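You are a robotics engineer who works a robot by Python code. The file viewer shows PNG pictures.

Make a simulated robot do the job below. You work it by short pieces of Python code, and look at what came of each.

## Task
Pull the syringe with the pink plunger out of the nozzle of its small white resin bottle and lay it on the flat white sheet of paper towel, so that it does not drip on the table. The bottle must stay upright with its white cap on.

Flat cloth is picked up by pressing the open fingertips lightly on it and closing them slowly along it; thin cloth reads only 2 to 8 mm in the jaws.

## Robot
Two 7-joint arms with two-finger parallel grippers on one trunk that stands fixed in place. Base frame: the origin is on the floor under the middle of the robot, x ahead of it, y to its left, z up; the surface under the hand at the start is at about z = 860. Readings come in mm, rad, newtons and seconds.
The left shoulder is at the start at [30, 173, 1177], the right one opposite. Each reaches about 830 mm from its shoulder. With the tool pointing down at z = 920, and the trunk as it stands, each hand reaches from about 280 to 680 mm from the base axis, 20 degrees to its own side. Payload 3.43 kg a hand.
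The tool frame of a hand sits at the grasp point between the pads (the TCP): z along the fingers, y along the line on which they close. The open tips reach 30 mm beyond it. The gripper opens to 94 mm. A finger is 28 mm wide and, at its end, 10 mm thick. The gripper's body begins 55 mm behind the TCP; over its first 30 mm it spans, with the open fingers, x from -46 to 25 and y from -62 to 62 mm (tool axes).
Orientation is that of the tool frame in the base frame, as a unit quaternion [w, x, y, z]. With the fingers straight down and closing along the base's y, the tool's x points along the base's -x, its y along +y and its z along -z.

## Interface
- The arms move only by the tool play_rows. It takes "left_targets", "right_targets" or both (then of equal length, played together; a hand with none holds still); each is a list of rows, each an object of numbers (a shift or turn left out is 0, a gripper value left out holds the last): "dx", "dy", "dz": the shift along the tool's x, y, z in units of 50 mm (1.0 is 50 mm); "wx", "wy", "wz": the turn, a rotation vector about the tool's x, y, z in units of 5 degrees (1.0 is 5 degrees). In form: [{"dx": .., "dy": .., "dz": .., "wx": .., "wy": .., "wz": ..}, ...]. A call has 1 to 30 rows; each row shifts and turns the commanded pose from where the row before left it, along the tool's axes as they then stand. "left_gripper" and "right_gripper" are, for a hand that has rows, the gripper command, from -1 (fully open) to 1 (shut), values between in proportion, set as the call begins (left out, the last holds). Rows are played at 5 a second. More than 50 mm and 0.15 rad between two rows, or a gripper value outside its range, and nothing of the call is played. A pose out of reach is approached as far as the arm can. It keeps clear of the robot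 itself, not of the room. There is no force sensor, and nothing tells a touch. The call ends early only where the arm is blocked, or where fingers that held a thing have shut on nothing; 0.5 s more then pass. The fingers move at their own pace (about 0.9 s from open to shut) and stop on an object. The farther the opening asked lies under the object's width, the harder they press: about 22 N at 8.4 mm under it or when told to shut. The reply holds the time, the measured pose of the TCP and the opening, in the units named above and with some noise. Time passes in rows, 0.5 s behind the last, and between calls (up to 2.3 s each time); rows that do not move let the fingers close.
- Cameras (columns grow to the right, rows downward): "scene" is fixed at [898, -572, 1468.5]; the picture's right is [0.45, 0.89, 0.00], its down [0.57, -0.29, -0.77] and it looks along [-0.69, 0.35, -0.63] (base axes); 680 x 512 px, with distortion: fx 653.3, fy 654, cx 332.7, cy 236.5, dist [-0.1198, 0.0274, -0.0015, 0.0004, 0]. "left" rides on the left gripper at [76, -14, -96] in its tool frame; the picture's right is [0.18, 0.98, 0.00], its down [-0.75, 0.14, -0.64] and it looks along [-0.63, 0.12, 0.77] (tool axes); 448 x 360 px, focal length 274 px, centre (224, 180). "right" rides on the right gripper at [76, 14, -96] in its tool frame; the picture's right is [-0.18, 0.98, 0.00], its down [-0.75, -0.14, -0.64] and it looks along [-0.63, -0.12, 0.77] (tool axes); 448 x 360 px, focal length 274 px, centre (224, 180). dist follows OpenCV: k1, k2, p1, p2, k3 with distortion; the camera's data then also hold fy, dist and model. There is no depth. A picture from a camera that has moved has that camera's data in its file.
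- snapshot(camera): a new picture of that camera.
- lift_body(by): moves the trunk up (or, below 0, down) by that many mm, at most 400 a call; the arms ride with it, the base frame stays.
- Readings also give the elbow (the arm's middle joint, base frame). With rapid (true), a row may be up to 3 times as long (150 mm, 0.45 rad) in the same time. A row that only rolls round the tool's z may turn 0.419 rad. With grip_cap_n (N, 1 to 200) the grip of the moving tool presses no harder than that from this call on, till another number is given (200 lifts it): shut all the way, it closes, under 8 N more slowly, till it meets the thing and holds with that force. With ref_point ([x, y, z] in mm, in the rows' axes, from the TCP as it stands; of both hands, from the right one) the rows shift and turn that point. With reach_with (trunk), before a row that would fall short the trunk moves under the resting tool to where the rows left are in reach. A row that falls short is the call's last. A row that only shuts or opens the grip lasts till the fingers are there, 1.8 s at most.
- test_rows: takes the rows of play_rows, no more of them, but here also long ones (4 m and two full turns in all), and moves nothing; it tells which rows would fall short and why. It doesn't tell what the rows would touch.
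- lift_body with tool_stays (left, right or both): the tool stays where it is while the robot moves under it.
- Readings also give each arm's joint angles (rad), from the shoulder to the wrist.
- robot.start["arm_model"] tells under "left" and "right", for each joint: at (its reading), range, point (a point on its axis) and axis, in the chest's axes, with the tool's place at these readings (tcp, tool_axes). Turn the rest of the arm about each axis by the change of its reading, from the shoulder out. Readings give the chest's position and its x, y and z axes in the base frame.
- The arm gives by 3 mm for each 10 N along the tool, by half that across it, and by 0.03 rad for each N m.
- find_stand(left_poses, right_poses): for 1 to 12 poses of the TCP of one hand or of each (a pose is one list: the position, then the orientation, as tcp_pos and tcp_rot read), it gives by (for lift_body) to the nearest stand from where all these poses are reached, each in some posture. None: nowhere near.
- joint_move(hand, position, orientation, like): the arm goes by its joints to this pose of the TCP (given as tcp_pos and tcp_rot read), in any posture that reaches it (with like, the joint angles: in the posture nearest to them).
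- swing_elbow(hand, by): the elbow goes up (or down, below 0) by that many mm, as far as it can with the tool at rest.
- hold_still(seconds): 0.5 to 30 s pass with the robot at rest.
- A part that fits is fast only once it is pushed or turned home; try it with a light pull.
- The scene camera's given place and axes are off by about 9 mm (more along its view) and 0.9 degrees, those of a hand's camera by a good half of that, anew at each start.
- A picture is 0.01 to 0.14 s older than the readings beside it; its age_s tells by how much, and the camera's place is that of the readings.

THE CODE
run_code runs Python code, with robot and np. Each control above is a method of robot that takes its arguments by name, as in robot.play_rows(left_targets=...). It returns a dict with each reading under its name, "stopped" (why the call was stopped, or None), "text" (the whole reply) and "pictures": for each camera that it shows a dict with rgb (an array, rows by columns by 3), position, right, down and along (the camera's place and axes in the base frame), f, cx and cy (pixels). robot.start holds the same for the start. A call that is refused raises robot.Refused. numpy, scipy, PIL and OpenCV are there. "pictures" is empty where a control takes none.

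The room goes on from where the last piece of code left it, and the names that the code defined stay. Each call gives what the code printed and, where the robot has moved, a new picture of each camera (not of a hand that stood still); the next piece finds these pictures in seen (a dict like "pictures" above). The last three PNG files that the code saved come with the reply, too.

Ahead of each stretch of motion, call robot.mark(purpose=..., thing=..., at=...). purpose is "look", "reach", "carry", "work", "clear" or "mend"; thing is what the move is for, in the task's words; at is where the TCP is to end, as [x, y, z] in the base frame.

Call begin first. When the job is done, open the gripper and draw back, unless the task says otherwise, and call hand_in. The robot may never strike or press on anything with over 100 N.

Request:
begin()

```text
The code runs in /workdir/runs/start0.
time: 0.0
left_tcp_pos: [429.6, -4.2, 1097.3]
left_tcp_rot: [0.0, 0.001, 1.0, 0.0]
left_width: 94.1
left_joint angles: [-0.585, 0.621, -0.138, 1.74, -0.283, 0.965, 0.648]
left_elbow: [214.5, 147.4, 1442.5]
right_tcp_pos: [146.2, -526.1, 1097.5]
right_tcp_rot: [0.0, 0.0, 1.0, 0.0]
right_width: 94.1
right_joint angles: [1.204, -0.035, 0.019, 2.014, -0.173, 0.845, -1.091]
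right_elbow: [38.4, -304.6, 1473.2]
trunk travel left (down, up): [-294.0, 116.0]
chest position: [-0.2, -0.2, 1176.6]
chest axes: [[1.0, 0.0, 0.0], [0.0, 1.0, 0.0], [0.0, 0.0, 1.0]]
at 0 s; pictures: scene, right, left
```

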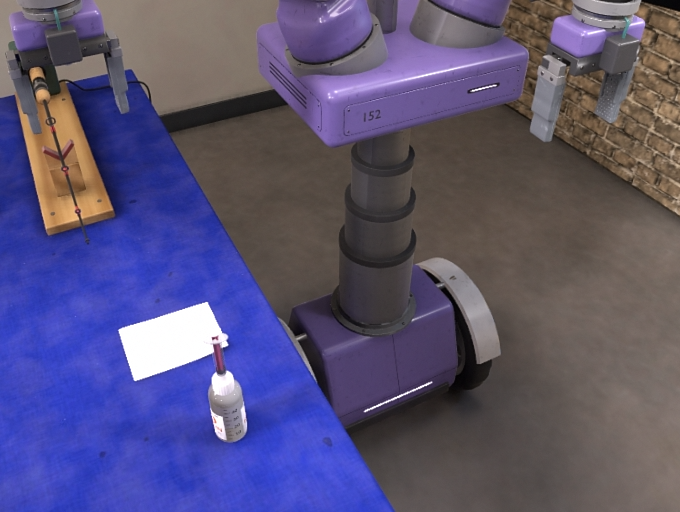

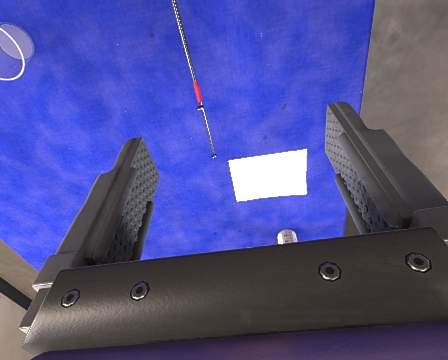

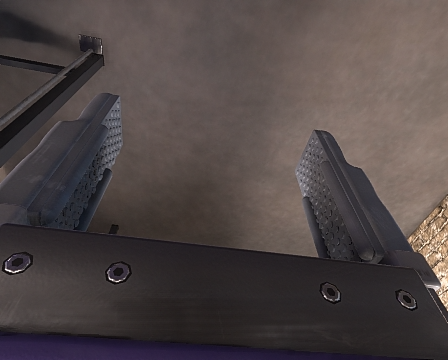

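```python
import numpy as np, cv2
from PIL import Image
S=robot.start
print(S.keys())
for k,p in S['pictures'].items():
    print(k,{a:b for a,b in p.items() if a!='rgb'})
print(S['arm_model'])
def crop(p,x0,y0,x1,y1,s,name):
    im=Image.fromarray(p['rgb'] if isinstance(p,dict) else p).crop((x0,y0,x1,y1)).resize(((x1-x0)*s,(y1-y0)*s),Image.BICUBIC); im.save(name)
crop(S['pictures']['scene'],170,310,290,460,7,'a.png')
crop(S['pictures']['right'],210,130,350,260,6,'b.png')
crop(S['pictures']['scene'],0,0,680,512,2,'c.png')
```

```text
dict_keys(['stopped', 'text', 'time', 'left_tcp_pos', 'left_tcp_rot', 'left_width', 'left_joint angles', 'left_elbow', 'right_tcp_pos', 'right_tcp_rot', 'right_width', 'right_joint angles', 'right_elbow', 'trunk travel left (down, up)', 'chest position', 'chest axes', 'pictures', 'arm_model'])
scene {'position': array([ 898. , -572. , 1468.5]), 'right': array([0.4526, 0.8917, 0.    ]), 'down': array([ 0.5655, -0.287 , -0.7732]), 'along': array([-0.6895,  0.3499, -0.6341]), 'f': 653.3, 'cx': 332.7, 'cy': 236.5, 'fy': 654.0, 'dist': array([-0.1198,  0.0274, -0.0015,  0.0004,  0.    ]), 'model': 'radial', 'age_s': 0.045}
right {'position': array([  71.4, -512.7, 1193. ]), 'right': array([ 1.840e-01,  9.829e-01, -9.000e-04]), 'down': array([ 0.7531, -0.1403,  0.6428]), 'along': array([ 0.6317, -0.119 , -0.7661]), 'f': 273.9, 'cx': 224.0, 'cy': 180.0, 'age_s': 0.045}
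left {'position': array([ 351.8,  -18.7, 1194.5]), 'right': array([-1.844e-01,  9.829e-01, -2.000e-04]), 'down': array([0.7527, 0.1414, 0.6431]), 'along': array([ 0.632 ,  0.1183, -0.7659]), 'f': 273.9, 'cx': 224.0, 'cy': 180.0, 'age_s': 0.047}
{'left': {'at': [-0.58521, 0.62046, -0.13875, 1.73922, -0.28205, 0.96604, 0.64769], 'range': [[-2.25147, 2.25147], [-1.46608, 2.05949], [-2.56563, 2.56563], [0.03491, 2.56563], [-2.86234, 2.86234], [-2.00713, 2.00713], [-3.00197, 3.00197]], 'point': [[30.0, 119.2, -148.5], [30.0, 173.4, 0.0], [76.9, 171.2, 84.6], [212.8, 148.1, 266.7], [296.7, 97.0, 240.6], [429.5, -3.4, 125.6], [429.5, -3.4, 55.6]], 'axis': [[0.0, 0.3429, 0.9394], [0.5524, 0.7831, -0.2858], [-0.4847, 0.0227, -0.8744], [0.4533, 0.8615, -0.2289], [-0.6562, 0.4963, 0.5684], [0.6033, 0.7975, 0.0001], [-0.0002, 0.0001, 1.0]], 'slides': [False, False, False, False, False, False, False], 'tcp': [429.6, -3.4, -79.4], 'tool_axes': [[-1.0, 0.0, -0.0002], [0.0, 1.0, -0.0001], [0.0002, -0.0001, -1.0]]}, 'right': {'at': [1.20445, -0.03491, 0.01902, 2.01341, -0.17244, 0.84439, -1.09135], 'range': [[-2.25147, 2.25147], [-1.46608, 2.05949], [-2.56563, 2.56563], [0.03491, 2.56563], [-2.86234, 2.86234], [-2.00713, 2.00713], [-3.00197, 3.00197]], 'point': [[30.0, -119.2, -148.5], [30.0, -173.4, 0.0], [28.8, -203.6, 91.9], [39.3, -305.4, 296.2], [77.4, -391.9, 259.1], [147.2, -526.2, 124.6], [147.2, -526.2, 54.6]], 'axis': [[0.0, 0.3429, -0.9394], [0.9337, 0.3364, 0.1228], [-0.0125, -0.3121, 0.95], [0.9267, 0.3532, 0.1282], [0.3448, -0.6633, -0.6642], [0.8873, 0.4611, 0.0], [0.0, 0.0, -1.0]], 'slides': [False, False, False, False, False, False, False], 'tcp': [147.2, -526.2, -80.4], 'tool_axes': [[-1.0, 0.0001, 0.0], [0.0001, 1.0, 0.0], [0.0, 0.0, -1.0]]}}
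at 0 s; pictures: a.png, b.png, c.png
```

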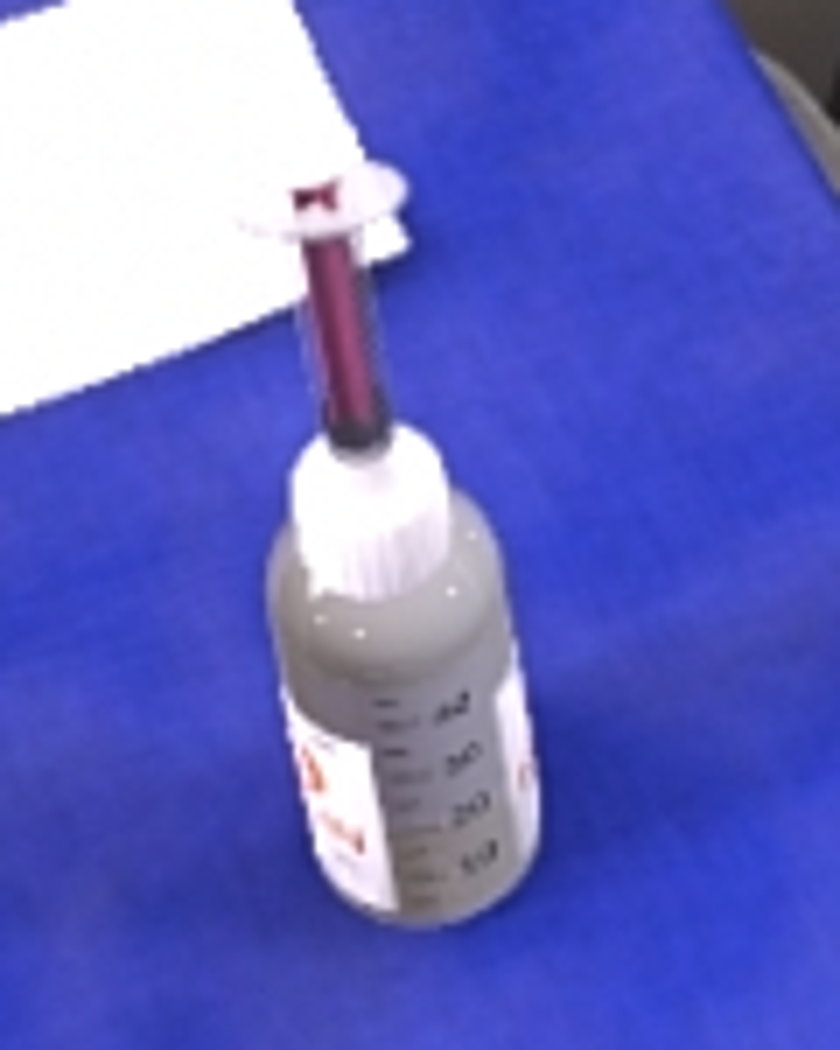

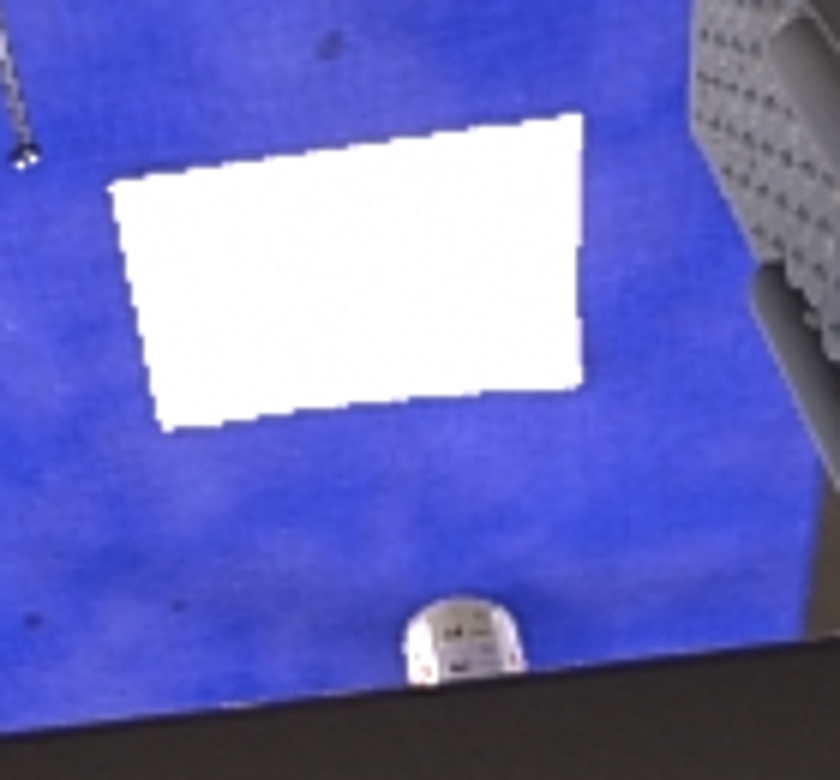

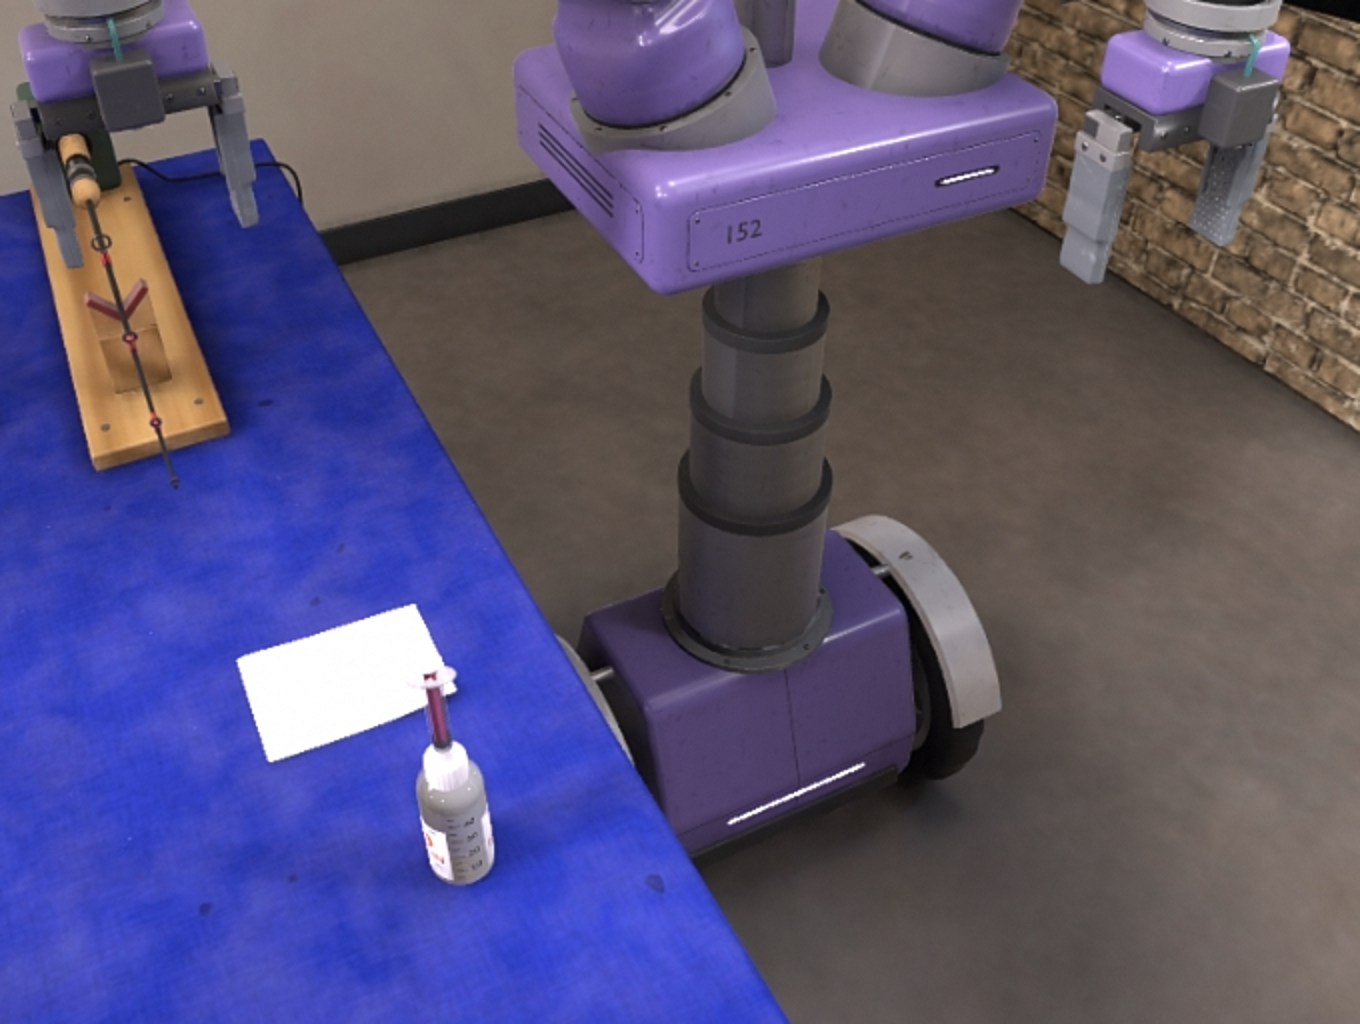

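```python
from scipy.spatial.transform import Rotation as Rot
def ray(p,u,v):
    if 'dist' in p and p.get('dist') is not None:
        K=np.array([[p['f'],0,p['cx']],[0,p.get('fy',p['f']),p['cy']],[0,0,1]])
        xy=cv2.undistortPoints(np.array([[[u,v]]],float),K,np.array(p['dist'],float))[0,0]
    else: xy=[(u-p['cx'])/p['f'],(v-p['cy'])/p['f']]
    d=xy[0]*np.array(p['right'])+xy[1]*np.array(p['down'])+np.array(p['along'])
    return np.array(p['position'],float),d/np.linalg.norm(d)
def onz(p,u,v,z):
    o,d=ray(p,u,v); return o+d*(z-o[2])/d[2]
def proj(p,X):
    X=np.array(X,float)-p['position']
    c=np.array([X@p['right'],X@p['down'],X@p['along']])
    x,y=c[0]/c[2],c[1]/c[2]
    if 'dist' in p and p.get('dist') is not None:
        k1,k2,p1,p2,k3=p['dist']; r2=x*x+y*y; g=1+k1*r2+k2*r2*r2
        x,y=x*g+2*p1*x*y+p2*(r2+2*x*x), y*g+p1*(r2+2*y*y)+2*p2*x*y
    return np.array([p['cx']+p['f']*x,p['cy']+p.get('fy',p['f'])*y])
def tri(rs):
    A=np.zeros((3,3));b=np.zeros(3)
    for o,d in rs:
        M=np.eye(3)-np.outer(d,d);A+=M;b+=M@o
    X=np.linalg.solve(A,b)
    return X,[round(float(np.linalg.norm(np.cross(X-o,d))),1) for o,d in rs]
sc=S['pictures']['scene'];rc=S['pictures']['right']
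np.set_printoptions(precision=1,suppress=True)
tw_s=[(118.5,329.5),(207.5,302.5),(228,345),(135,379.5)]
tw_r=[(228,160.5),(307,149),(306.7,194),(237,202)]
for a,b in zip(tw_s,tw_r):
    print(tri([ray(sc,*a),ray(rc,*b)]), onz(sc,*a,860), onz(rc,*b,860))
print('rod tip',tri([ray(sc,87.5,241.5),ray(rc,214,156)]))
print('spot',tri([ray(sc,157.5,300.5),ray(rc,265,137.5)]))
print('spot',tri([ray(sc,102.5,454.5),ray(rc,215.3,233.3)]))
print('spot',tri([ray(sc,146,439),ray(rc,239.7,230.8)]))
print('bottle near-foot sc',onz(sc,232,442,860),'far foot in right',onz(rc,287,229.5,860))
print('table edge',onz(sc,395,511,860),onz(sc,170,133,860),onz(rc,345,230,860),onz(rc,374,2,860))
print('board',onz(sc,48,235,860),onz(sc,115,217,860))
```

```text
(array([ 297.4, -556.4,  876.8]), [6.8, 6.8]) [ 279.3 -562.9  860. ] [ 309.6 -551.5  860. ]
(array([ 298.5, -443.6,  875.6]), [4.5, 4.5]) [ 283.8 -445.   860. ] [ 310.4 -435.4  860. ]
(array([ 381.1, -444.8,  879. ]), [5.0, 5.0]) [ 365.5 -446.1  860. ] [ 400.9 -435.3  860. ]
(array([ 382.2, -556.8,  876. ]), [7.0, 7.0]) [ 367.5 -563.5  860. ] [ 398.1 -551.7  860. ]
rod tip (array([ 225.9, -559.4,  965.6]), [7.2, 7.2])
spot (array([ 268.7, -500. ,  877.3]), [5.5, 5.5])
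spot (array([ 461.4, -611.4,  870. ]), [9.0, 9.0])
spot (array([ 461.6, -565.1,  870.1]), [8.2, 8.2])
bottle near-foot sc [ 497.6 -490.2  860. ] far foot in right [ 486.3 -470.8  860. ]
table edge [ 644.9 -374.7  860. ] [-167.1 -367.8  860. ] [ 507.7 -364.1  860. ] [ 139.7 -369.2  860. ]
board [  39.3 -617.6  860. ] [  41.9 -515.   860. ]
at 0 s; pictures: none, as the robot has not moved
```

```python
def Rq(q): return Rot.from_quat([q[1],q[2],q[3],q[0]]).as_matrix()
def qR(R):
    x,y,z,w=Rot.from_matrix(R).as_quat(); return [float(w),float(x),float(y),float(z)]
from PIL import ImageDraw
def cropm(p,x0,y0,x1,y1,s,name=None,pts=(),grid=10,img=None):
    im=Image.fromarray(p['rgb'] if img is None else img).crop((x0,y0,x1,y1)).resize(((x1-x0)*s,(y1-y0)*s),Image.BICUBIC)
    d=ImageDraw.Draw(im)
    for x in range((x0//grid+1)*grid,x1,grid):
        X=(x-x0+.5)*s; d.line([(X,0),(X,8)],fill='yellow'); d.text((X+2,8),str(x),fill='yellow')
    for y in range((y0//grid+1)*grid,y1,grid):
        Y=(y-y0+.5)*s; d.line([(0,Y),(8,Y)],fill='yellow'); d.text((10,Y-5),str(y),fill='yellow')
    for u,v in pts:
        X=(u-x0+.5)*s;Y=(v-y0+.5)*s; d.ellipse([X-2,Y-2,X+2,Y+2],fill=(0,255,0))
    if name: im.save(name)
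    return im
def avg(cam,n=6):
    ps=[robot.snapshot(camera=cam)['pictures'][cam] for i in range(n)]
    p=dict(ps[0]); p['rgb']=np.mean([q['rgb'] for q in ps],0).round().astype(np.uint8)
    for k in ('position','right','down','along'): p[k]=np.mean([q[k] for q in ps],0)
    return p
sc0=avg('scene');rc0=avg('right');lc0=avg('left')
print(rc0['position'],lc0['position'])
def tips(h,S):
    R=Rq(S[h+'_tcp_rot']);t=np.array(S[h+'_tcp_pos']);w=S[h+'_width']/2
    return [t+R@np.array([x,s*y,30]) for s in(-1,1) for y in (w,w+10) for x in(-14,14)]
cropm(sc0,0,30,150,150,8,'a.png',[proj(sc0,X) for X in tips('right',S)])
cropm(sc0,510,35,660,155,8,'b.png',[proj(sc0,X) for X in tips('left',S)])
a=cropm(rc0,80,70,400,260,4,None,[proj(rc0,X) for X in tips('right',S)],grid=20)
b=cropm(lc0,60,70,380,260,4,None,[proj(lc0,X) for X in tips('left',S)],grid=20)
Image.fromarray(np.vstack([np.array(a),np.array(b)])).save('c.png')
```

```text
[  71.4 -512.7 1193. ] [ 351.8  -18.7 1194.5]
at 0 s; pictures: a.png, b.png, c.png
```

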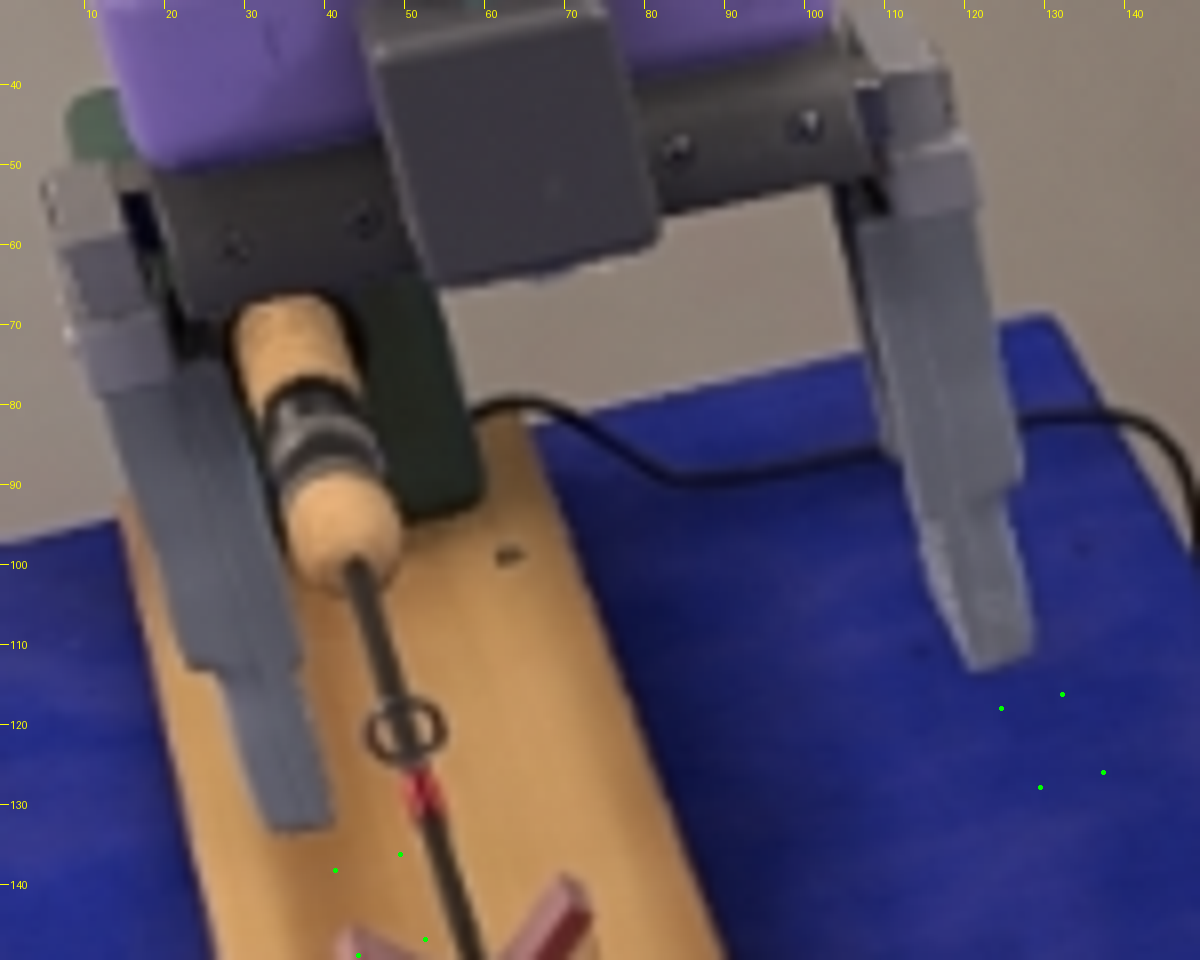

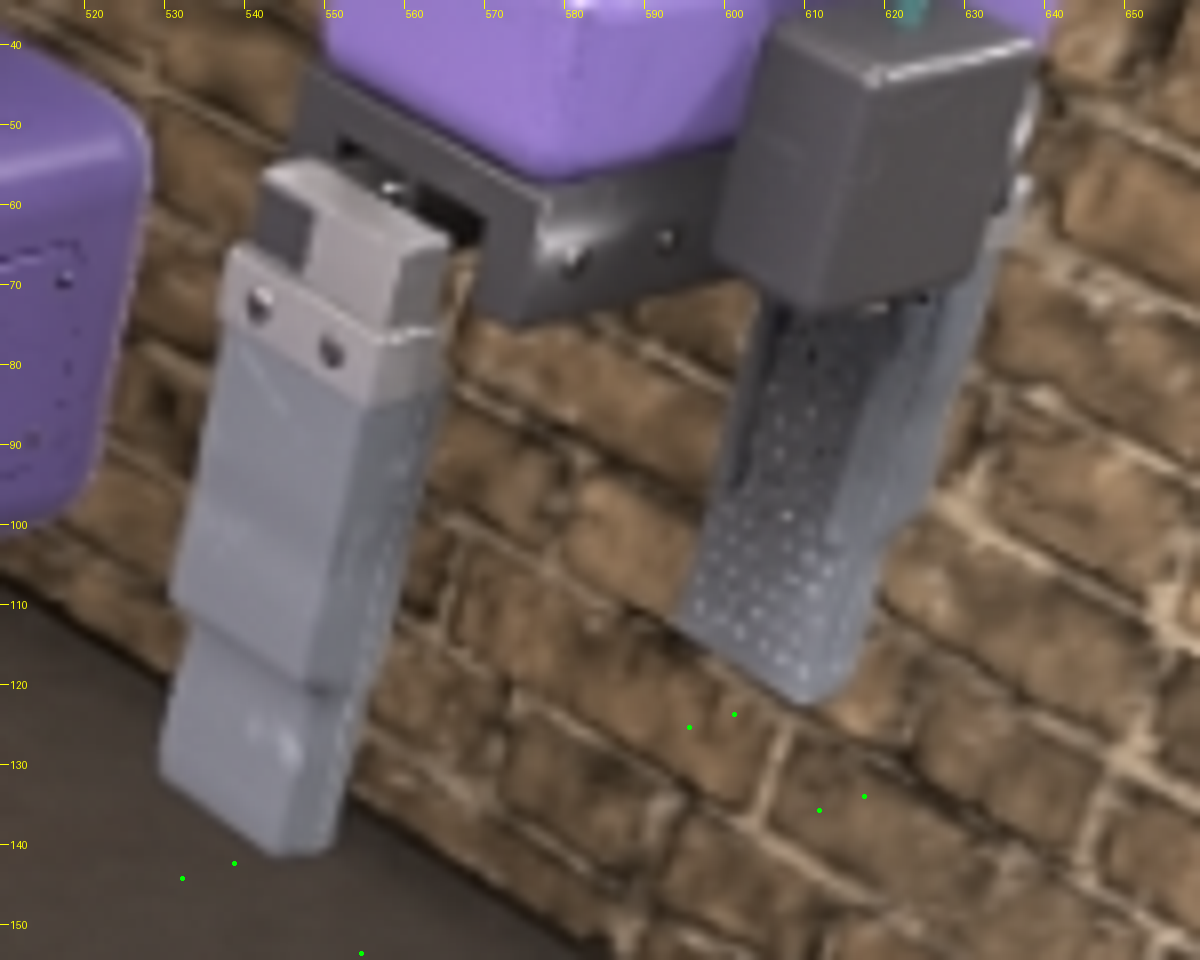

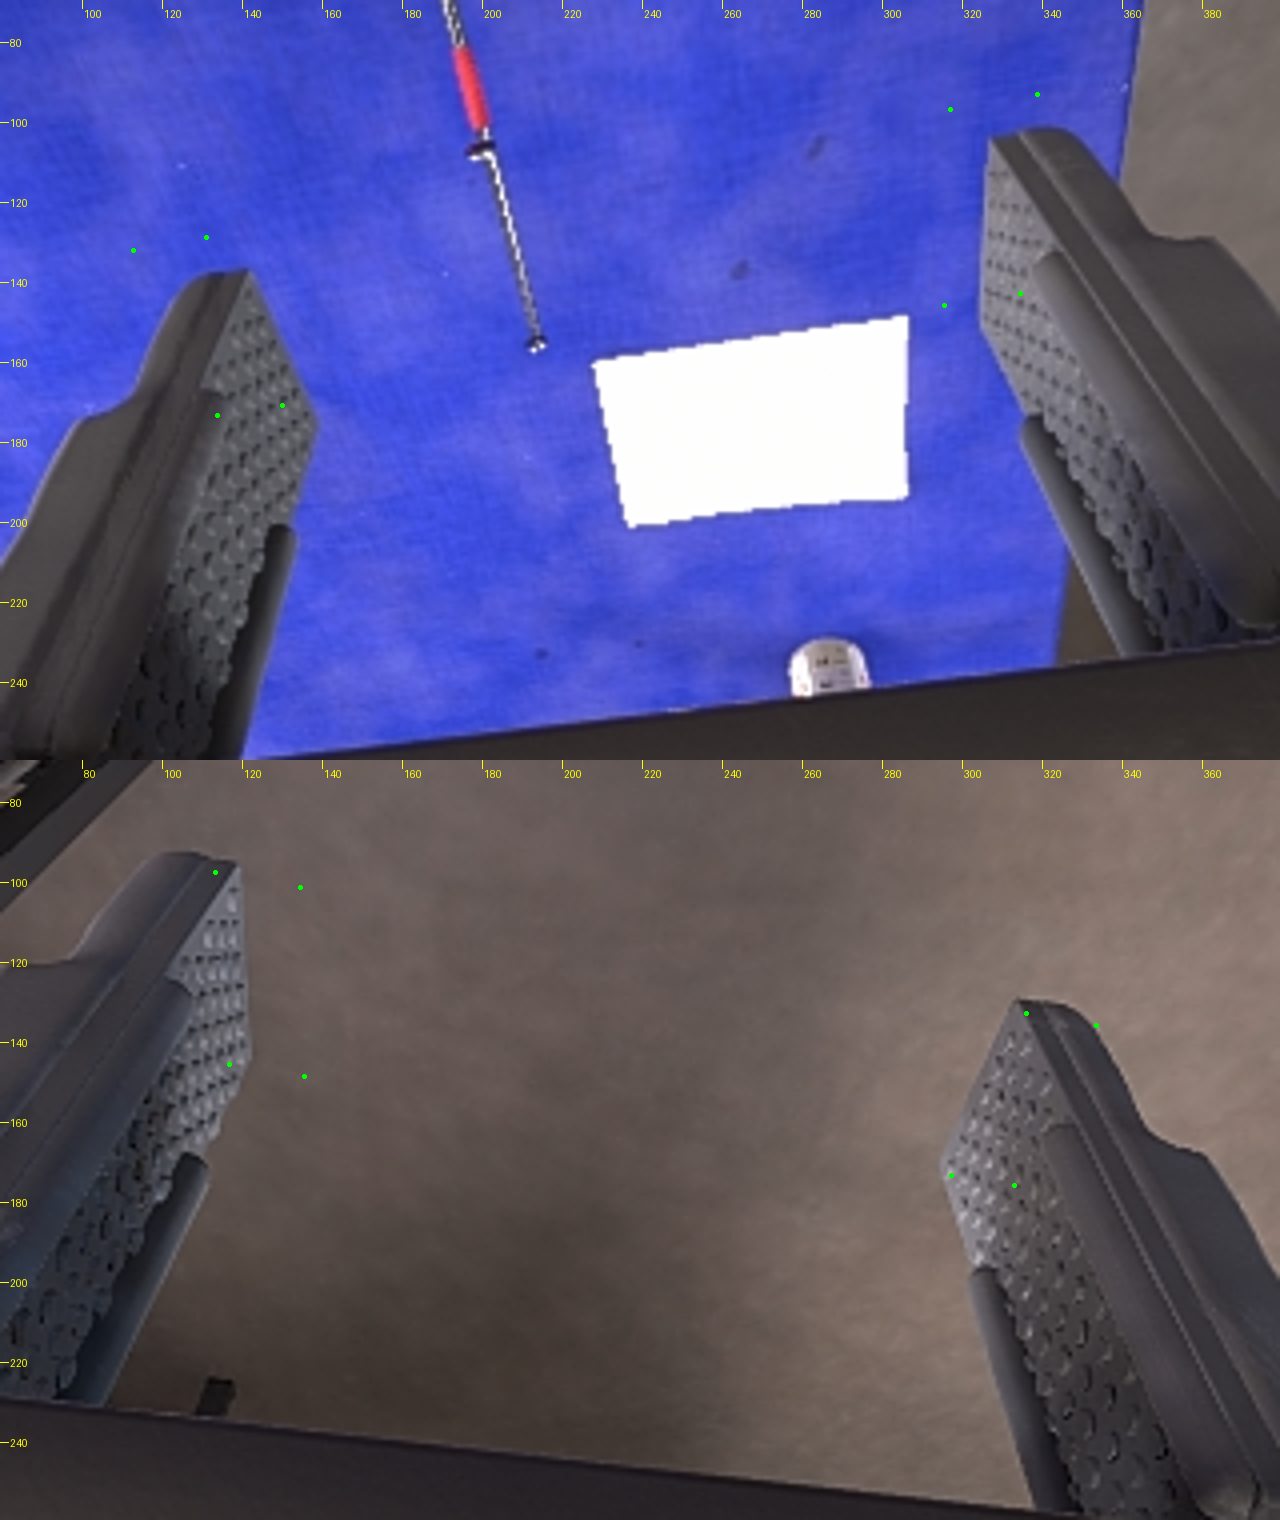

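```python
from scipy.optimize import least_squares
def pose(h,r): return np.array(r[h+'_tcp_pos'],float),Rq(r[h+'_tcp_rot'])
def avgpose(n=8):
    rs=[robot.snapshot(camera='left') for i in range(n)]
    return rs
r=robot.snapshot(camera='left'); print(r['text'])
def camM(p): return np.array([p['right'],p['down'],p['along']],float).T
NOM={}
for h,p in(('left',lc0),('right',rc0)):
    t,R=pose(h,S); NOM[h]=(R.T@(p['position']-t),R.T@camM(p)); print(h,NOM[h][0]); print(NOM[h][1].T.round(3).tolist())
a=cropm(rc0,40,240,448,320,3,None,grid=20);b=cropm(lc0,0,240,408,320,3,None,grid=20)
Image.fromarray(np.vstack([np.array(a),np.array(b)])).save('c.png')
cropm(sc0,190,320,270,450,9,'a.png')
cropm(sc0,90,285,240,465,6,'b.png')
```

```text
taken
left [ 77.8 -14.7 -97.2]
[[0.186, 0.983, 0.0], [-0.752, 0.143, -0.643], [-0.632, 0.12, 0.766]]
right [ 74.8  13.4 -95.5]
[[-0.184, 0.983, 0.001], [-0.753, -0.14, -0.643], [-0.632, -0.119, 0.766]]
at 0 s; pictures: c.png, a.png, b.png
```

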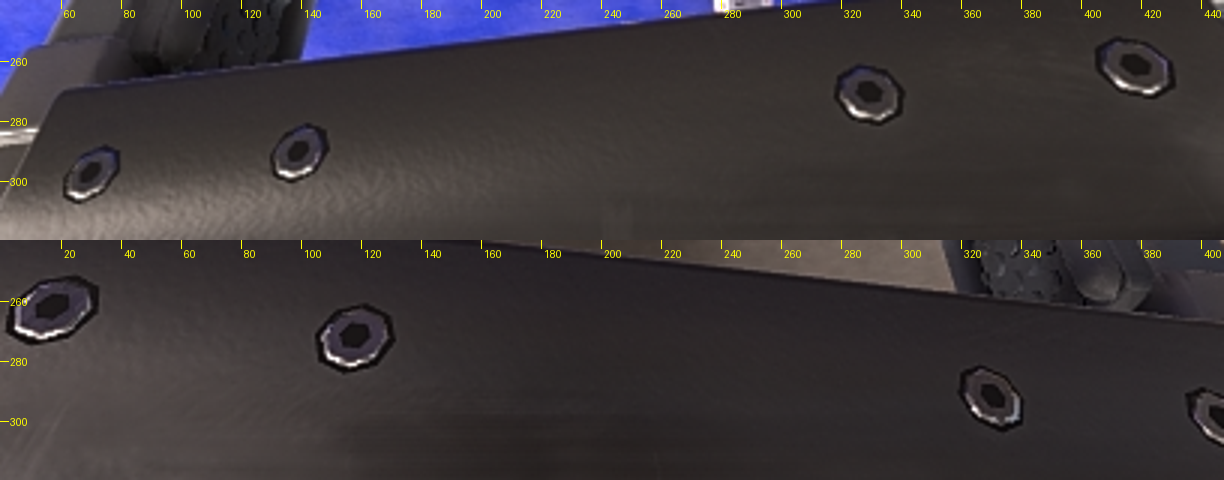

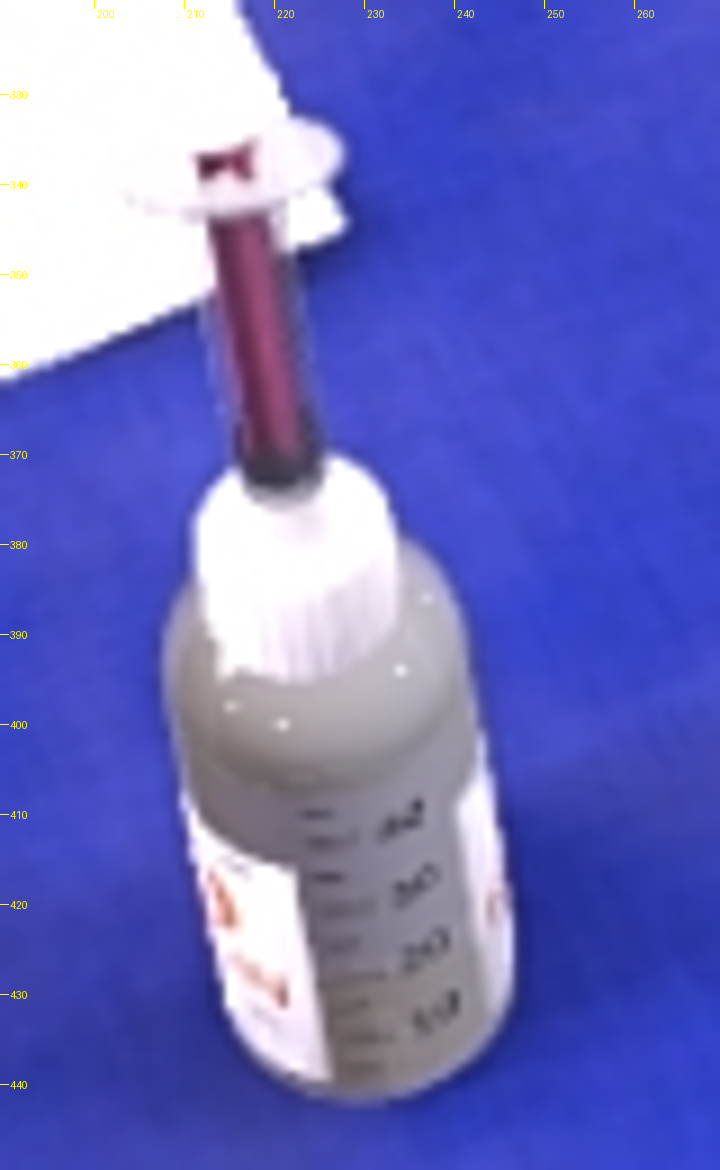

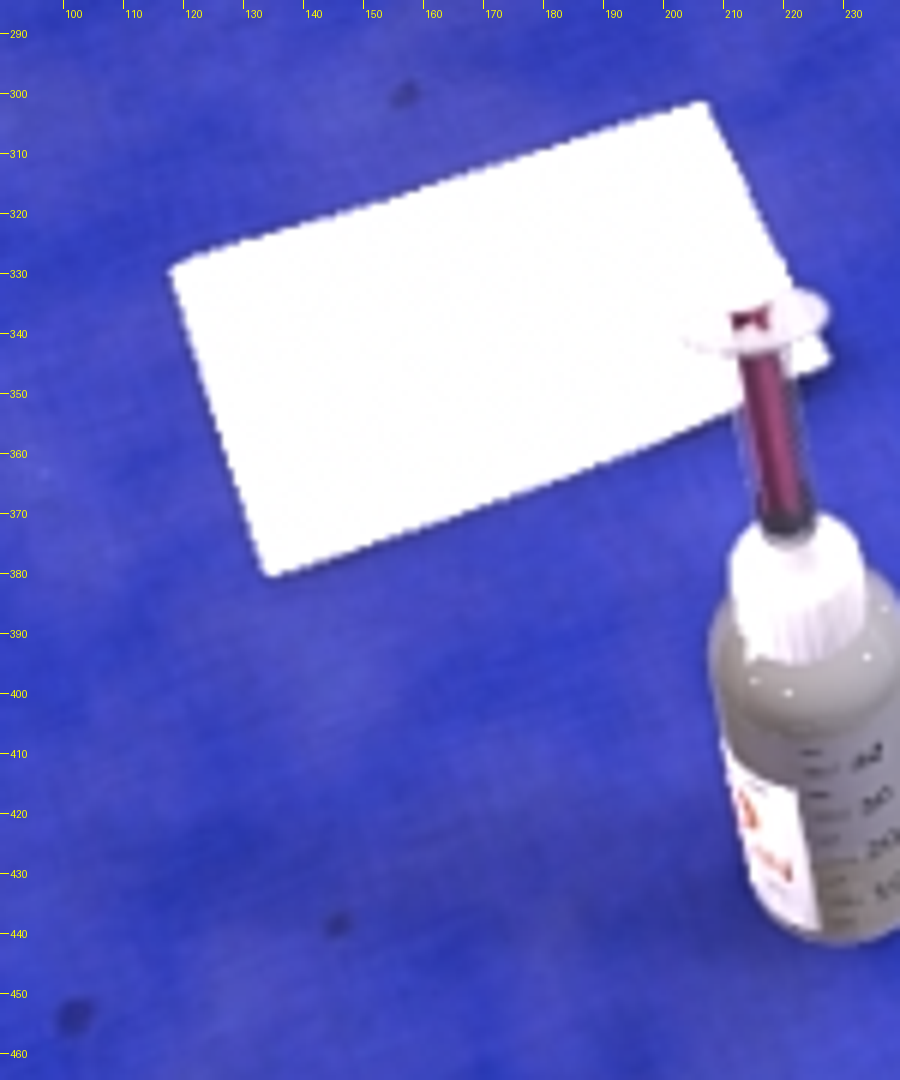

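```python
def orth(M):
    U,_,V=np.linalg.svd(M); return U@V
NOM={'left':(np.array([76.,-14.2,-96.2]),orth(np.array([[.1845,.983,0],[-.7527,.1413,-.643],[-.632,.1186,.766]]).T)),
     'right':(np.array([76.,14.2,-96.2]),orth(np.array([[-.1845,.983,0],[-.7527,-.1413,-.643],[-.632,-.1186,.766]]).T))}
SC0=(np.array(sc['position'],float),orth(camM(sc)))
Rd=np.diag([-1.,1,-1])
POSES={'L0':(np.array([429.2,-3.9,1097.4]),Rd),'R0':(np.array([147.,-526.3,1096.8]),Rd)}
def mk(base,pos,M):
    p=dict(base); p['position']=pos; p['right'],p['down'],p['along']=M.T
    p['cx']=base['cx']-(0.5 if 'dist' not in base else 0); p['cy']=base['cy']-(0.5 if 'dist' not in base else 0)
    return p
def cam(name,C,ps=None):
    d=C[name]
    if name=='scene': return mk(sc0,SC0[0]+SC0[1]@d[:3],SC0[1]@Rot.from_rotvec(np.radians(d[3:])).as_matrix())
    t,R=(np.zeros(3),np.eye(3)) if ps is None else (POSES[ps] if isinstance(ps,str) else ps)
    return mk(lc0 if name=='left' else rc0,t+R@(NOM[name][0]+NOM[name][1]@d[:3]),R@NOM[name][1]@Rot.from_rotvec(np.radians(d[3:])).as_matrix())
# variables: name -> (init/prior, sigma)
V={'scene':(np.zeros(6),np.array([5,5,9,.6,.6,.6])),'left':(np.zeros(6),np.array([3,3,5,.35,.35,.35])),'right':(np.zeros(6),np.array([3,3,5,.35,.35,.35])),
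   'zt':(np.array([860.]),np.array([4.])),'screw':(np.array([25.,20,36,-65]),np.array([1.5,9,9,9])),'tip':(np.array([14.,47,30]),np.array([.4,.3,.4]))}
for n,x in dict(t0=(290,-556),t1=(290,-443),t2=(380,-444),t3=(380,-556),s0=(268,-500),s1=(461,-611),s2=(461,-565),s3=(220,-470)).items(): V[n]=(np.array(x,float),np.array([200.,200]))
OBS=[]
def tab(n,dz=0): return lambda C:np.array([C[n][0],C[n][1],C['zt'][0]+dz])
def tip(sx,sy,ps=None):
    def f(C):
        X=C['tip']*[sx,sy,1]
        return X if ps is None else POSES[ps][0]+POSES[ps][1]@X
    return f
def scr(i): return lambda C:np.array([C['screw'][0],[-C['screw'][2],-C['screw'][1],C['screw'][1],C['screw'][2]][i],C['screw'][3]])
for f,uv in[(tip(-1,-1,'R0'),(41.2,132.9)),(tip(-1,1,'R0'),(120.8,113.5)),(tip(-1,1,'L0'),(610.3,122.9)),(tip(1,1,'L0'),(593.8,112.3)),(tip(-1,-1,'L0'),(550.8,140.7))]: OBS.append(('scene',None,f,uv,.8))
for f,uv in[(tip(1,-1),(141.5,136.3)),(tip(-1,-1),(158.8,175.5)),(tip(1,1),(326.5,103.5)),(tip(-1,1),(324.3,151.5))]: OBS.append(('right',None,f,uv,.8))
for f,uv in[(tip(1,-1),(119,95)),(tip(-1,-1),(122,143.5)),(tip(1,1),(313.7,129)),(tip(-1,1),(294.5,170.5))]: OBS.append(('left',None,f,uv,.8))
for i,uv in enumerate([(69.8,297),(139,290),(329.3,270.2),(417.7,261.2)]): OBS.append(('right',None,scr(i),uv,.5))
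for i,uv in enumerate([(17,262),(117.8,271.4),(330.3,291.8),(406,298.3)]): OBS.append(('left',None,scr(i),uv,.5))
for n,a,b in[('t0',(117.5,329),(227.8,160.2)),('t1',(207,301),(306.3,148.5)),('t2',(228,344.8),(306.2,193.3)),('t3',(133.8,380.8),(236.3,201.2))]:
    OBS+= [('scene',None,tab(n,1.5),a,.8),('right','R0',tab(n,1.5),b,.8)]
for n,a,b in[('s0',(156.8,300.2),(264.3,137)),('s1',(102,454),(214.8,232.8)),('s2',(145.7,438.6),(239,230.3)),('s3',(169.7,273.8),(283.3,106.2))]:
    OBS+= [('scene',None,tab(n),a,.5),('right','R0',tab(n),b,.5)]
EXTRA=[]
def solve(verbose=True):
    names=list(V); sz=[len(V[n][0]) for n in names]; ix=np.cumsum([0]+sz)
    un=lambda x:{n:x[ix[i]:ix[i+1]] for i,n in enumerate(names)}
    x0=np.concatenate([V[n][0] for n in names]); sg=np.concatenate([V[n][1] for n in names])
    def res(x):
        C=un(x); cache={}; out=[]
        for c,ps,f,uv,s in OBS:
            if (c,ps) not in cache: cache[c,ps]=cam(c,C,ps)
            out.append((proj(cache[c,ps],f(C))-uv)/s)
        return np.concatenate(out+[np.atleast_1d(e(C)) for e in EXTRA]+[(x-x0)/sg])
    r=least_squares(res,x0,x_scale=sg.clip(0,5)); C=un(r.x); sd=un(np.sqrt(np.diag(np.linalg.inv(r.jac.T@r.jac))))
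    if verbose:
        for n in names: print(n,C[n].round(2).tolist(),'+-',sd[n].round(2).tolist())
        print('res',r.fun[:-len(x0)].round(1))
    return C
C=solve()
s=cam('scene',C)
print(onz(s,231,442,C['zt'][0]),onz(cam('right',C,'R0'),286.5,229,C['zt'][0]))
```

```text
scene [5.94, 4.32, 11.78, -0.76, 0.18, -0.26] +- [3.26, 3.47, 1.15, 0.26, 0.21, 0.08]
left [2.86, -0.64, 5.91, -0.3, 0.39, 0.06] +- [0.36, 0.59, 0.84, 0.22, 0.16, 0.1]
right [-5.38, -2.51, -0.81, 0.0, -0.27, 0.29] +- [0.28, 0.59, 0.88, 0.2, 0.12, 0.1]
zt [859.66] +- [1.15]
screw [23.85, 21.43, 39.01, -63.03] +- [0.95, 0.4, 0.71, 0.86]
tip [13.72, 47.38, 29.9] +- [0.16, 0.24, 0.39]
t0 [304.44, -556.83] +- [1.29, 0.94]
t1 [306.49, -441.78] +- [1.24, 0.94]
t2 [390.06, -442.85] +- [1.3, 1.02]
t3 [391.16, -558.22] +- [1.36, 1.0]
s0 [275.93, -499.36] +- [0.96, 0.7]
s1 [468.88, -612.67] +- [1.2, 0.96]
s2 [470.18, -566.04] +- [1.16, 0.93]
s3 [234.89, -470.55] +- [0.9, 0.67]
res [ 0.1 -0.3 -0.7  0.2 -0.5 -0.   0.   0.3  0.6 -0.1  0.2 -0.   0.7  0.5
  0.2  0.4  0.  -1.5  0.2 -0.3 -0.   1.2 -0.1 -0.6 -0.2  0.1 -0.1 -0.2
 -0.1 -0.3 -0.1  0.3 -0.   0.2  0.2 -0.2 -0.2  0.  -0.2 -0.6  0.3  0.7
  0.1  0.1 -0.1 -0.1 -0.2 -0.5  0.2  0.5  0.7  1.8 -0.5 -2.8  0.1  0.
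 -0.1 -0.1 -0.   0.1  0.1 -0.1  0.3 -0.4 -0.6  0.9  0.1 -0.3 -0.2  0.8
 -0.5 -0.2  0.4  0.2]
[ 513.3 -486.   859.7] [ 482.3 -478.   859.7]
at 0 s; pictures: none, as the robot has not moved
```

```python
B=np.array([497.5,-482.5])
def onaxis(p,u,v,B):
    o,d=ray(p,u,v); t=((B-o[:2])@d[:2])/(d[:2]@d[:2]); X=o+t*d
    n=np.array([-d[1],d[0]])/np.linalg.norm(d[:2])
    return round(X[2],1),round(float((X[:2]-B)@n),1)
for n,uv in dict(flange=(215,338),seal=(220.3,370),sealL=(215.5,370),sealR=(225.2,369),barL=(212,357),barR=(223.5,355),capL=(211,380),capR=(233,376.5),shL=(207.5,394),shR=(241.3,390),botL=(214,430),botR=(246.7,426)).items(): print(n,onaxis(s,*uv,B))
zf=onaxis(s,215,338,B)[0]
print(onz(s,202.5,340.2,zf),onz(s,227.7,335.8,zf),onz(s,216,343.3,zf))
def circ(B,r,z,n=28): return [np.array([B[0]+r*np.cos(a),B[1]+r*np.sin(a),z]) for a in np.linspace(0,2*np.pi,n,endpoint=False)]
cropm(sc0,190,320,270,450,9,'a.png',[proj(s,X) for r,z in[(18,863),(18,918),(11,933),(11,946),(13,zf)] for X in circ(B,r,z)])
for uv in [(47,233),(115,215.5)]: print('board',onz(s,*uv,860))
print('rod',tri([ray(s,87.3,241.5),ray(cam('right',C,'R0'),213.5,155.5)]),tri([ray(s,77.5,211),ray(cam('right',C,'R0'),199.7,107)]))
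print('edge',onz(s,395,511,860),onz(s,170,133,860))
```

```text
flange (np.float64(1006.0), -2.5)
seal (np.float64(959.7), -2.2)
sealL (np.float64(961.1), 2.3)
sealR (np.float64(959.8), -7.0)
barL (np.float64(980.8), 3.2)
barR (np.float64(980.6), -7.6)
capL (np.float64(947.7), 8.2)
capR (np.float64(946.6), -13.2)
shL (np.float64(927.6), 14.2)
shR (np.float64(923.5), -19.2)
botL (np.float64(864.8), 15.4)
botR (np.float64(859.9), -19.2)
[ 495.5 -491.2 1006. ] [ 500.6 -468.7 1006. ] [ 504.4 -481.3 1006. ]
board [  71.3 -609.5  860. ]
board [  75.6 -509.2  860. ]
rod (array([ 232.8, -559.9,  948.6]), [0.4, 0.4]) (array([ 173.2, -559.9,  954.1]), [0.2, 0.2])
edge [ 656.4 -372.   860. ] [-116.9 -369.4  860. ]
at 0 s; pictures: a.png
```

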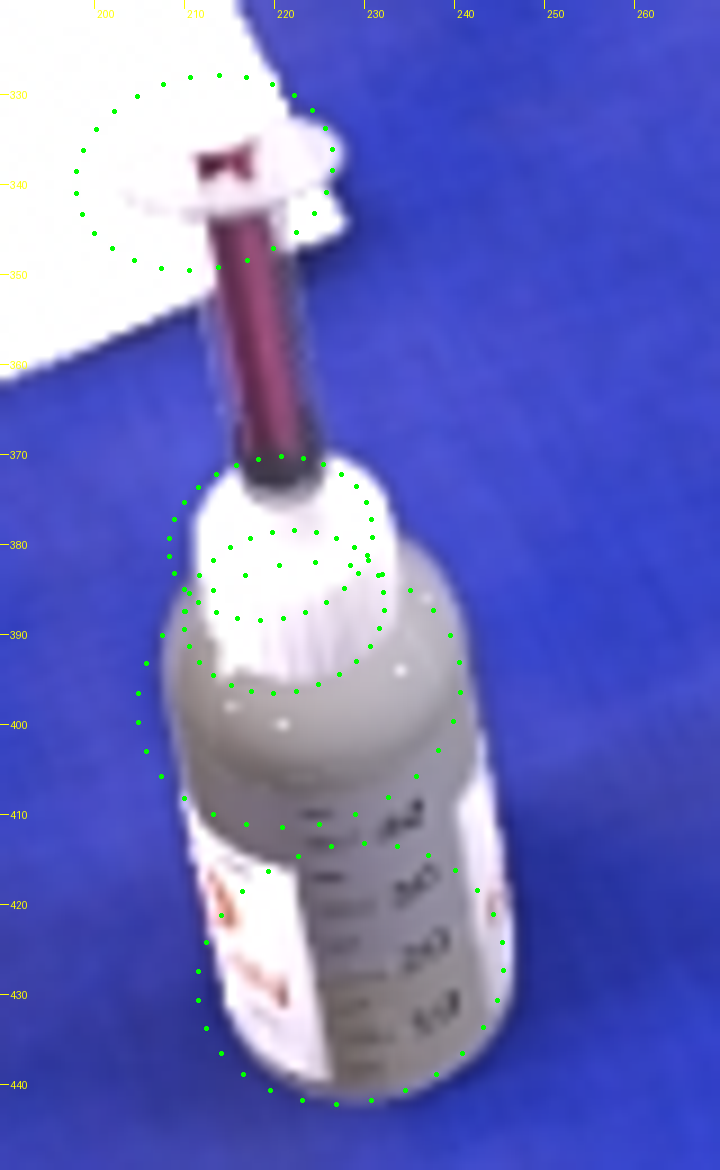

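```python
B=np.array([498.3,-480.3])
AM=S['arm_model']
def fk(h,q,cz=1176.6):
    m=AM[h]; R=np.eye(3); t=np.zeros(3); pts=[]
    for i in range(7):
        p=np.array(m['point'][i]); a=np.array(m['axis'][i]); a/=np.linalg.norm(a)
        pts.append(R@p+t+[0,0,cz])
        Ri=Rot.from_rotvec(a*(q[i]-m['at'][i])).as_matrix()
        t=t+R@(p-Ri@p); R=R@Ri
    return R@np.array(m['tcp'])+t+[0,0,cz],R@orth(np.array(m['tool_axes']).T),np.array(pts)
def ik(h,P,R,q0,cz,w=2.):
    rg=np.array(AM[h]['range']); q0=np.clip(q0,rg[:,0]+.02,rg[:,1]-.02)
    def f(q):
        p,r,_=fk(h,q,cz); return np.r_[p-P,200*Rot.from_matrix(r@R.T).as_rotvec(),w*(q-q0)]
    r=least_squares(f,q0,bounds=(rg[:,0],rg[:,1])); return r.x,np.linalg.norm(r.fun[:6])
def ori(az,pitch,camup):
    a,p=np.radians([az,pitch]); z=np.array([np.cos(a)*np.cos(p),np.sin(a)*np.cos(p),-np.sin(p)])
    up=np.array([np.cos(a)*np.sin(p),np.sin(a)*np.sin(p),np.cos(p)]); x=up if camup else -up
    return np.array([x,np.cross(z,x),z]).T
RR=ori(20,15,False); PR=np.r_[B,981]-RR[:,2]*24
RP=ori(85,105,False); PP=np.array([348,-500,872.])-RP[:,2]*24
for az in(-55,-62,-68):
  for pitch in (15,20,25):
    RL=ori(az,pitch,True); PL=np.r_[B,899]-RL[:,2]*10
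    W=PL-RL[:,2]*205
    r=robot.find_stand(left_poses=[list(map(float,PL))+qR(RL)],right_poses=[list(map(float,PR))+qR(RR),list(map(float,PP))+qR(RP)])
    print(az,pitch,W,[round(float(np.linalg.norm(W-[30,173.4,1176.6+d]))) for d in(0,-100,-150,-200)],r['text'])
```

```text
-55 15 [ 379.2 -310.2  954.6] [636, 609, 601, 597] by: None
-55 20 [ 382.4 -314.8  972.5] [636, 611, 605, 602] by: None
-55 25 [ 386.5 -320.7  989.9] [637, 615, 610, 609] by: None
-62 15 [ 400.8 -296.9  954.6] [639, 611, 603, 599] by: None
-62 20 [ 403.5 -301.9  972.5] [638, 613, 607, 604] by: None
-62 25 [ 406.8 -308.3  989.9] [639, 618, 613, 612] by: None
-68 15 [ 420.5 -287.7  954.6] [644, 616, 609, 605] by: None
-68 20 [ 422.6 -293.   972.5] [643, 618, 612, 610] by: None
-68 25 [ 425.3 -299.6  989.9] [644, 623, 618, 617] by: None
at 0 s; pictures: scene
```

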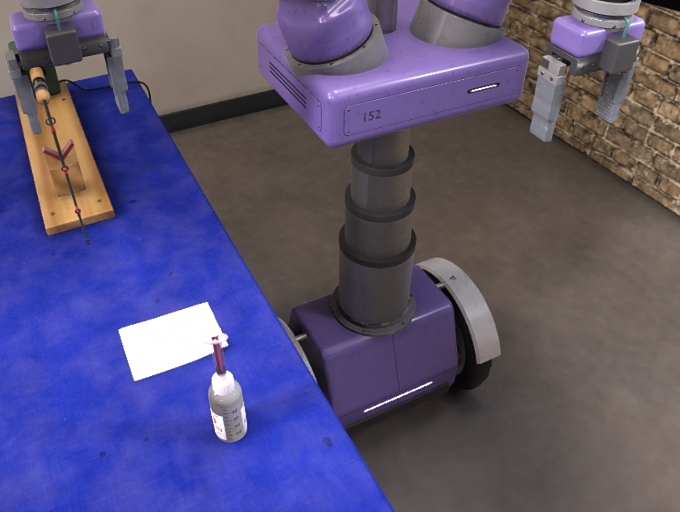

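```python
def PQ(P,R): return list(map(float,P))+qR(R)
print('R grasp',robot.find_stand(right_poses=[PQ(PR,RR)])['text'])
print('R place',robot.find_stand(right_poses=[PQ(PP,RP)])['text'])
qL0=np.array(AM['left']['at']);qR0=np.array(AM['right']['at'])
rng=np.random.default_rng(0)
for camup,pitches in((True,(0,10,20)),(False,(20,))):
 for az in(-55,-65):
  for pitch in pitches:
    RL=ori(az,pitch,camup); PL=np.r_[B,905]-RL[:,2]*15
    print(camup,az,pitch,robot.find_stand(left_poses=[PQ(PL,RL)])['text'])
RL=ori(-58,15,True); PL=np.r_[B,902]-RL[:,2]*12
rg=np.array(AM['left']['range'])
for dz in(-100,-200,-280):
    for k in range(6):
        q,e=ik('left',PL,RL,rng.uniform(rg[:,0],rg[:,1]) if k else qL0,1176.6+dz,.3)
        print(dz,q.round(2).tolist(),round(e,1),fk('left',q,1176.6+dz)[2][3])
```

```text
R grasp by: 0.0
R place by: 0.0
True -55 0 by: -200.0
True -55 10 by: -200.0
True -55 20 by: None
True -65 0 by: None
True -65 10 by: None
True -65 20 by: None
False -55 20 by: None
False -65 20 by: None
-100 [-0.55, 1.85, 0.91, 0.7, 0.14, -0.27, 1.74] 0.0 [ 274.   -36.7 1037.6]
-100 [1.96, -1.47, 2.57, 1.19, 2.67, 0.46, 0.78] 70.9 [ 172.   -99.1 1180.4]
-100 [-0.47, 2.06, 1.54, 0.7, -2.85, 0.32, -2.24] 0.0 [267.  -29.7 988.6]
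-100 [1.96, -1.47, 2.57, 1.19, -0.47, -0.46, -2.36] 70.9 [ 172.   -99.1 1180.5]
-100 [-0.77, 1.71, 0.21, 0.7, -0.16, -0.27, 2.81] 0.0 [ 249.9  -65.  1078.7]
-100 [-0.48, 2.02, 1.42, 0.7, -2.86, 0.31, -2.1] 0.0 [270.4 -29.4 997.5]
-200 [-0.64, 1.56, 0.64, 0.84, 0.52, -0.26, 1.74] 0.0 [ 275.7  -32.6 1025.4]
-200 [-1.02, 1.5, -0.33, 0.84, -0.48, -0.24, -2.57] 0.0 [ 208.4  -84.4 1059.5]
-200 [-1.03, 1.5, -0.34, 0.84, -0.49, -0.24, -2.55] 0.0 [ 207.6  -85.  1059.4]
-200 [-0.66, 1.54, 0.58, 0.84, -2.65, 0.24, -1.3] 0.0 [ 272.6  -35.1 1030. ]
-200 [-1.17, 1.59, -0.74, 0.84, -0.61, -0.34, -2.01] 0.0 [ 177.5 -107.1 1045.6]
-200 [1.99, -1.47, 2.57, 0.98, 2.58, 0.34, 0.88] 18.0 [ 179.6  -95.5 1079.1]
-280 [-0.83, 1.37, 0.23, 0.8, 0.99, -0.09, 1.72] 0.0 [ 241.7  -45.4 1008.4]
-280 [-0.66, 1.46, 0.74, 0.8, 1.08, -0.28, 1.14] 0.0 [271.3 -27.  979.1]
-280 [-0.87, 1.36, 0.12, 0.8, 0.68, -0.06, 2.14] 0.0 [ 233.9  -50.8 1012.2]
-280 [-0.92, 1.36, 0.01, 0.8, -0.08, -0.04, 3.0] 0.0 [ 226.2  -56.2 1014.8]
-280 [1.96, -1.47, 2.39, 0.8, 2.07, 0.3, 1.56] 0.0 [ 174.4  -96.5 1003.7]
-280 [-0.93, 1.36, -0.02, 0.8, 2.86, 0.05, 0.08] 0.0 [ 224.5  -57.4 1015.2]
at 0 s; pictures: scene
```

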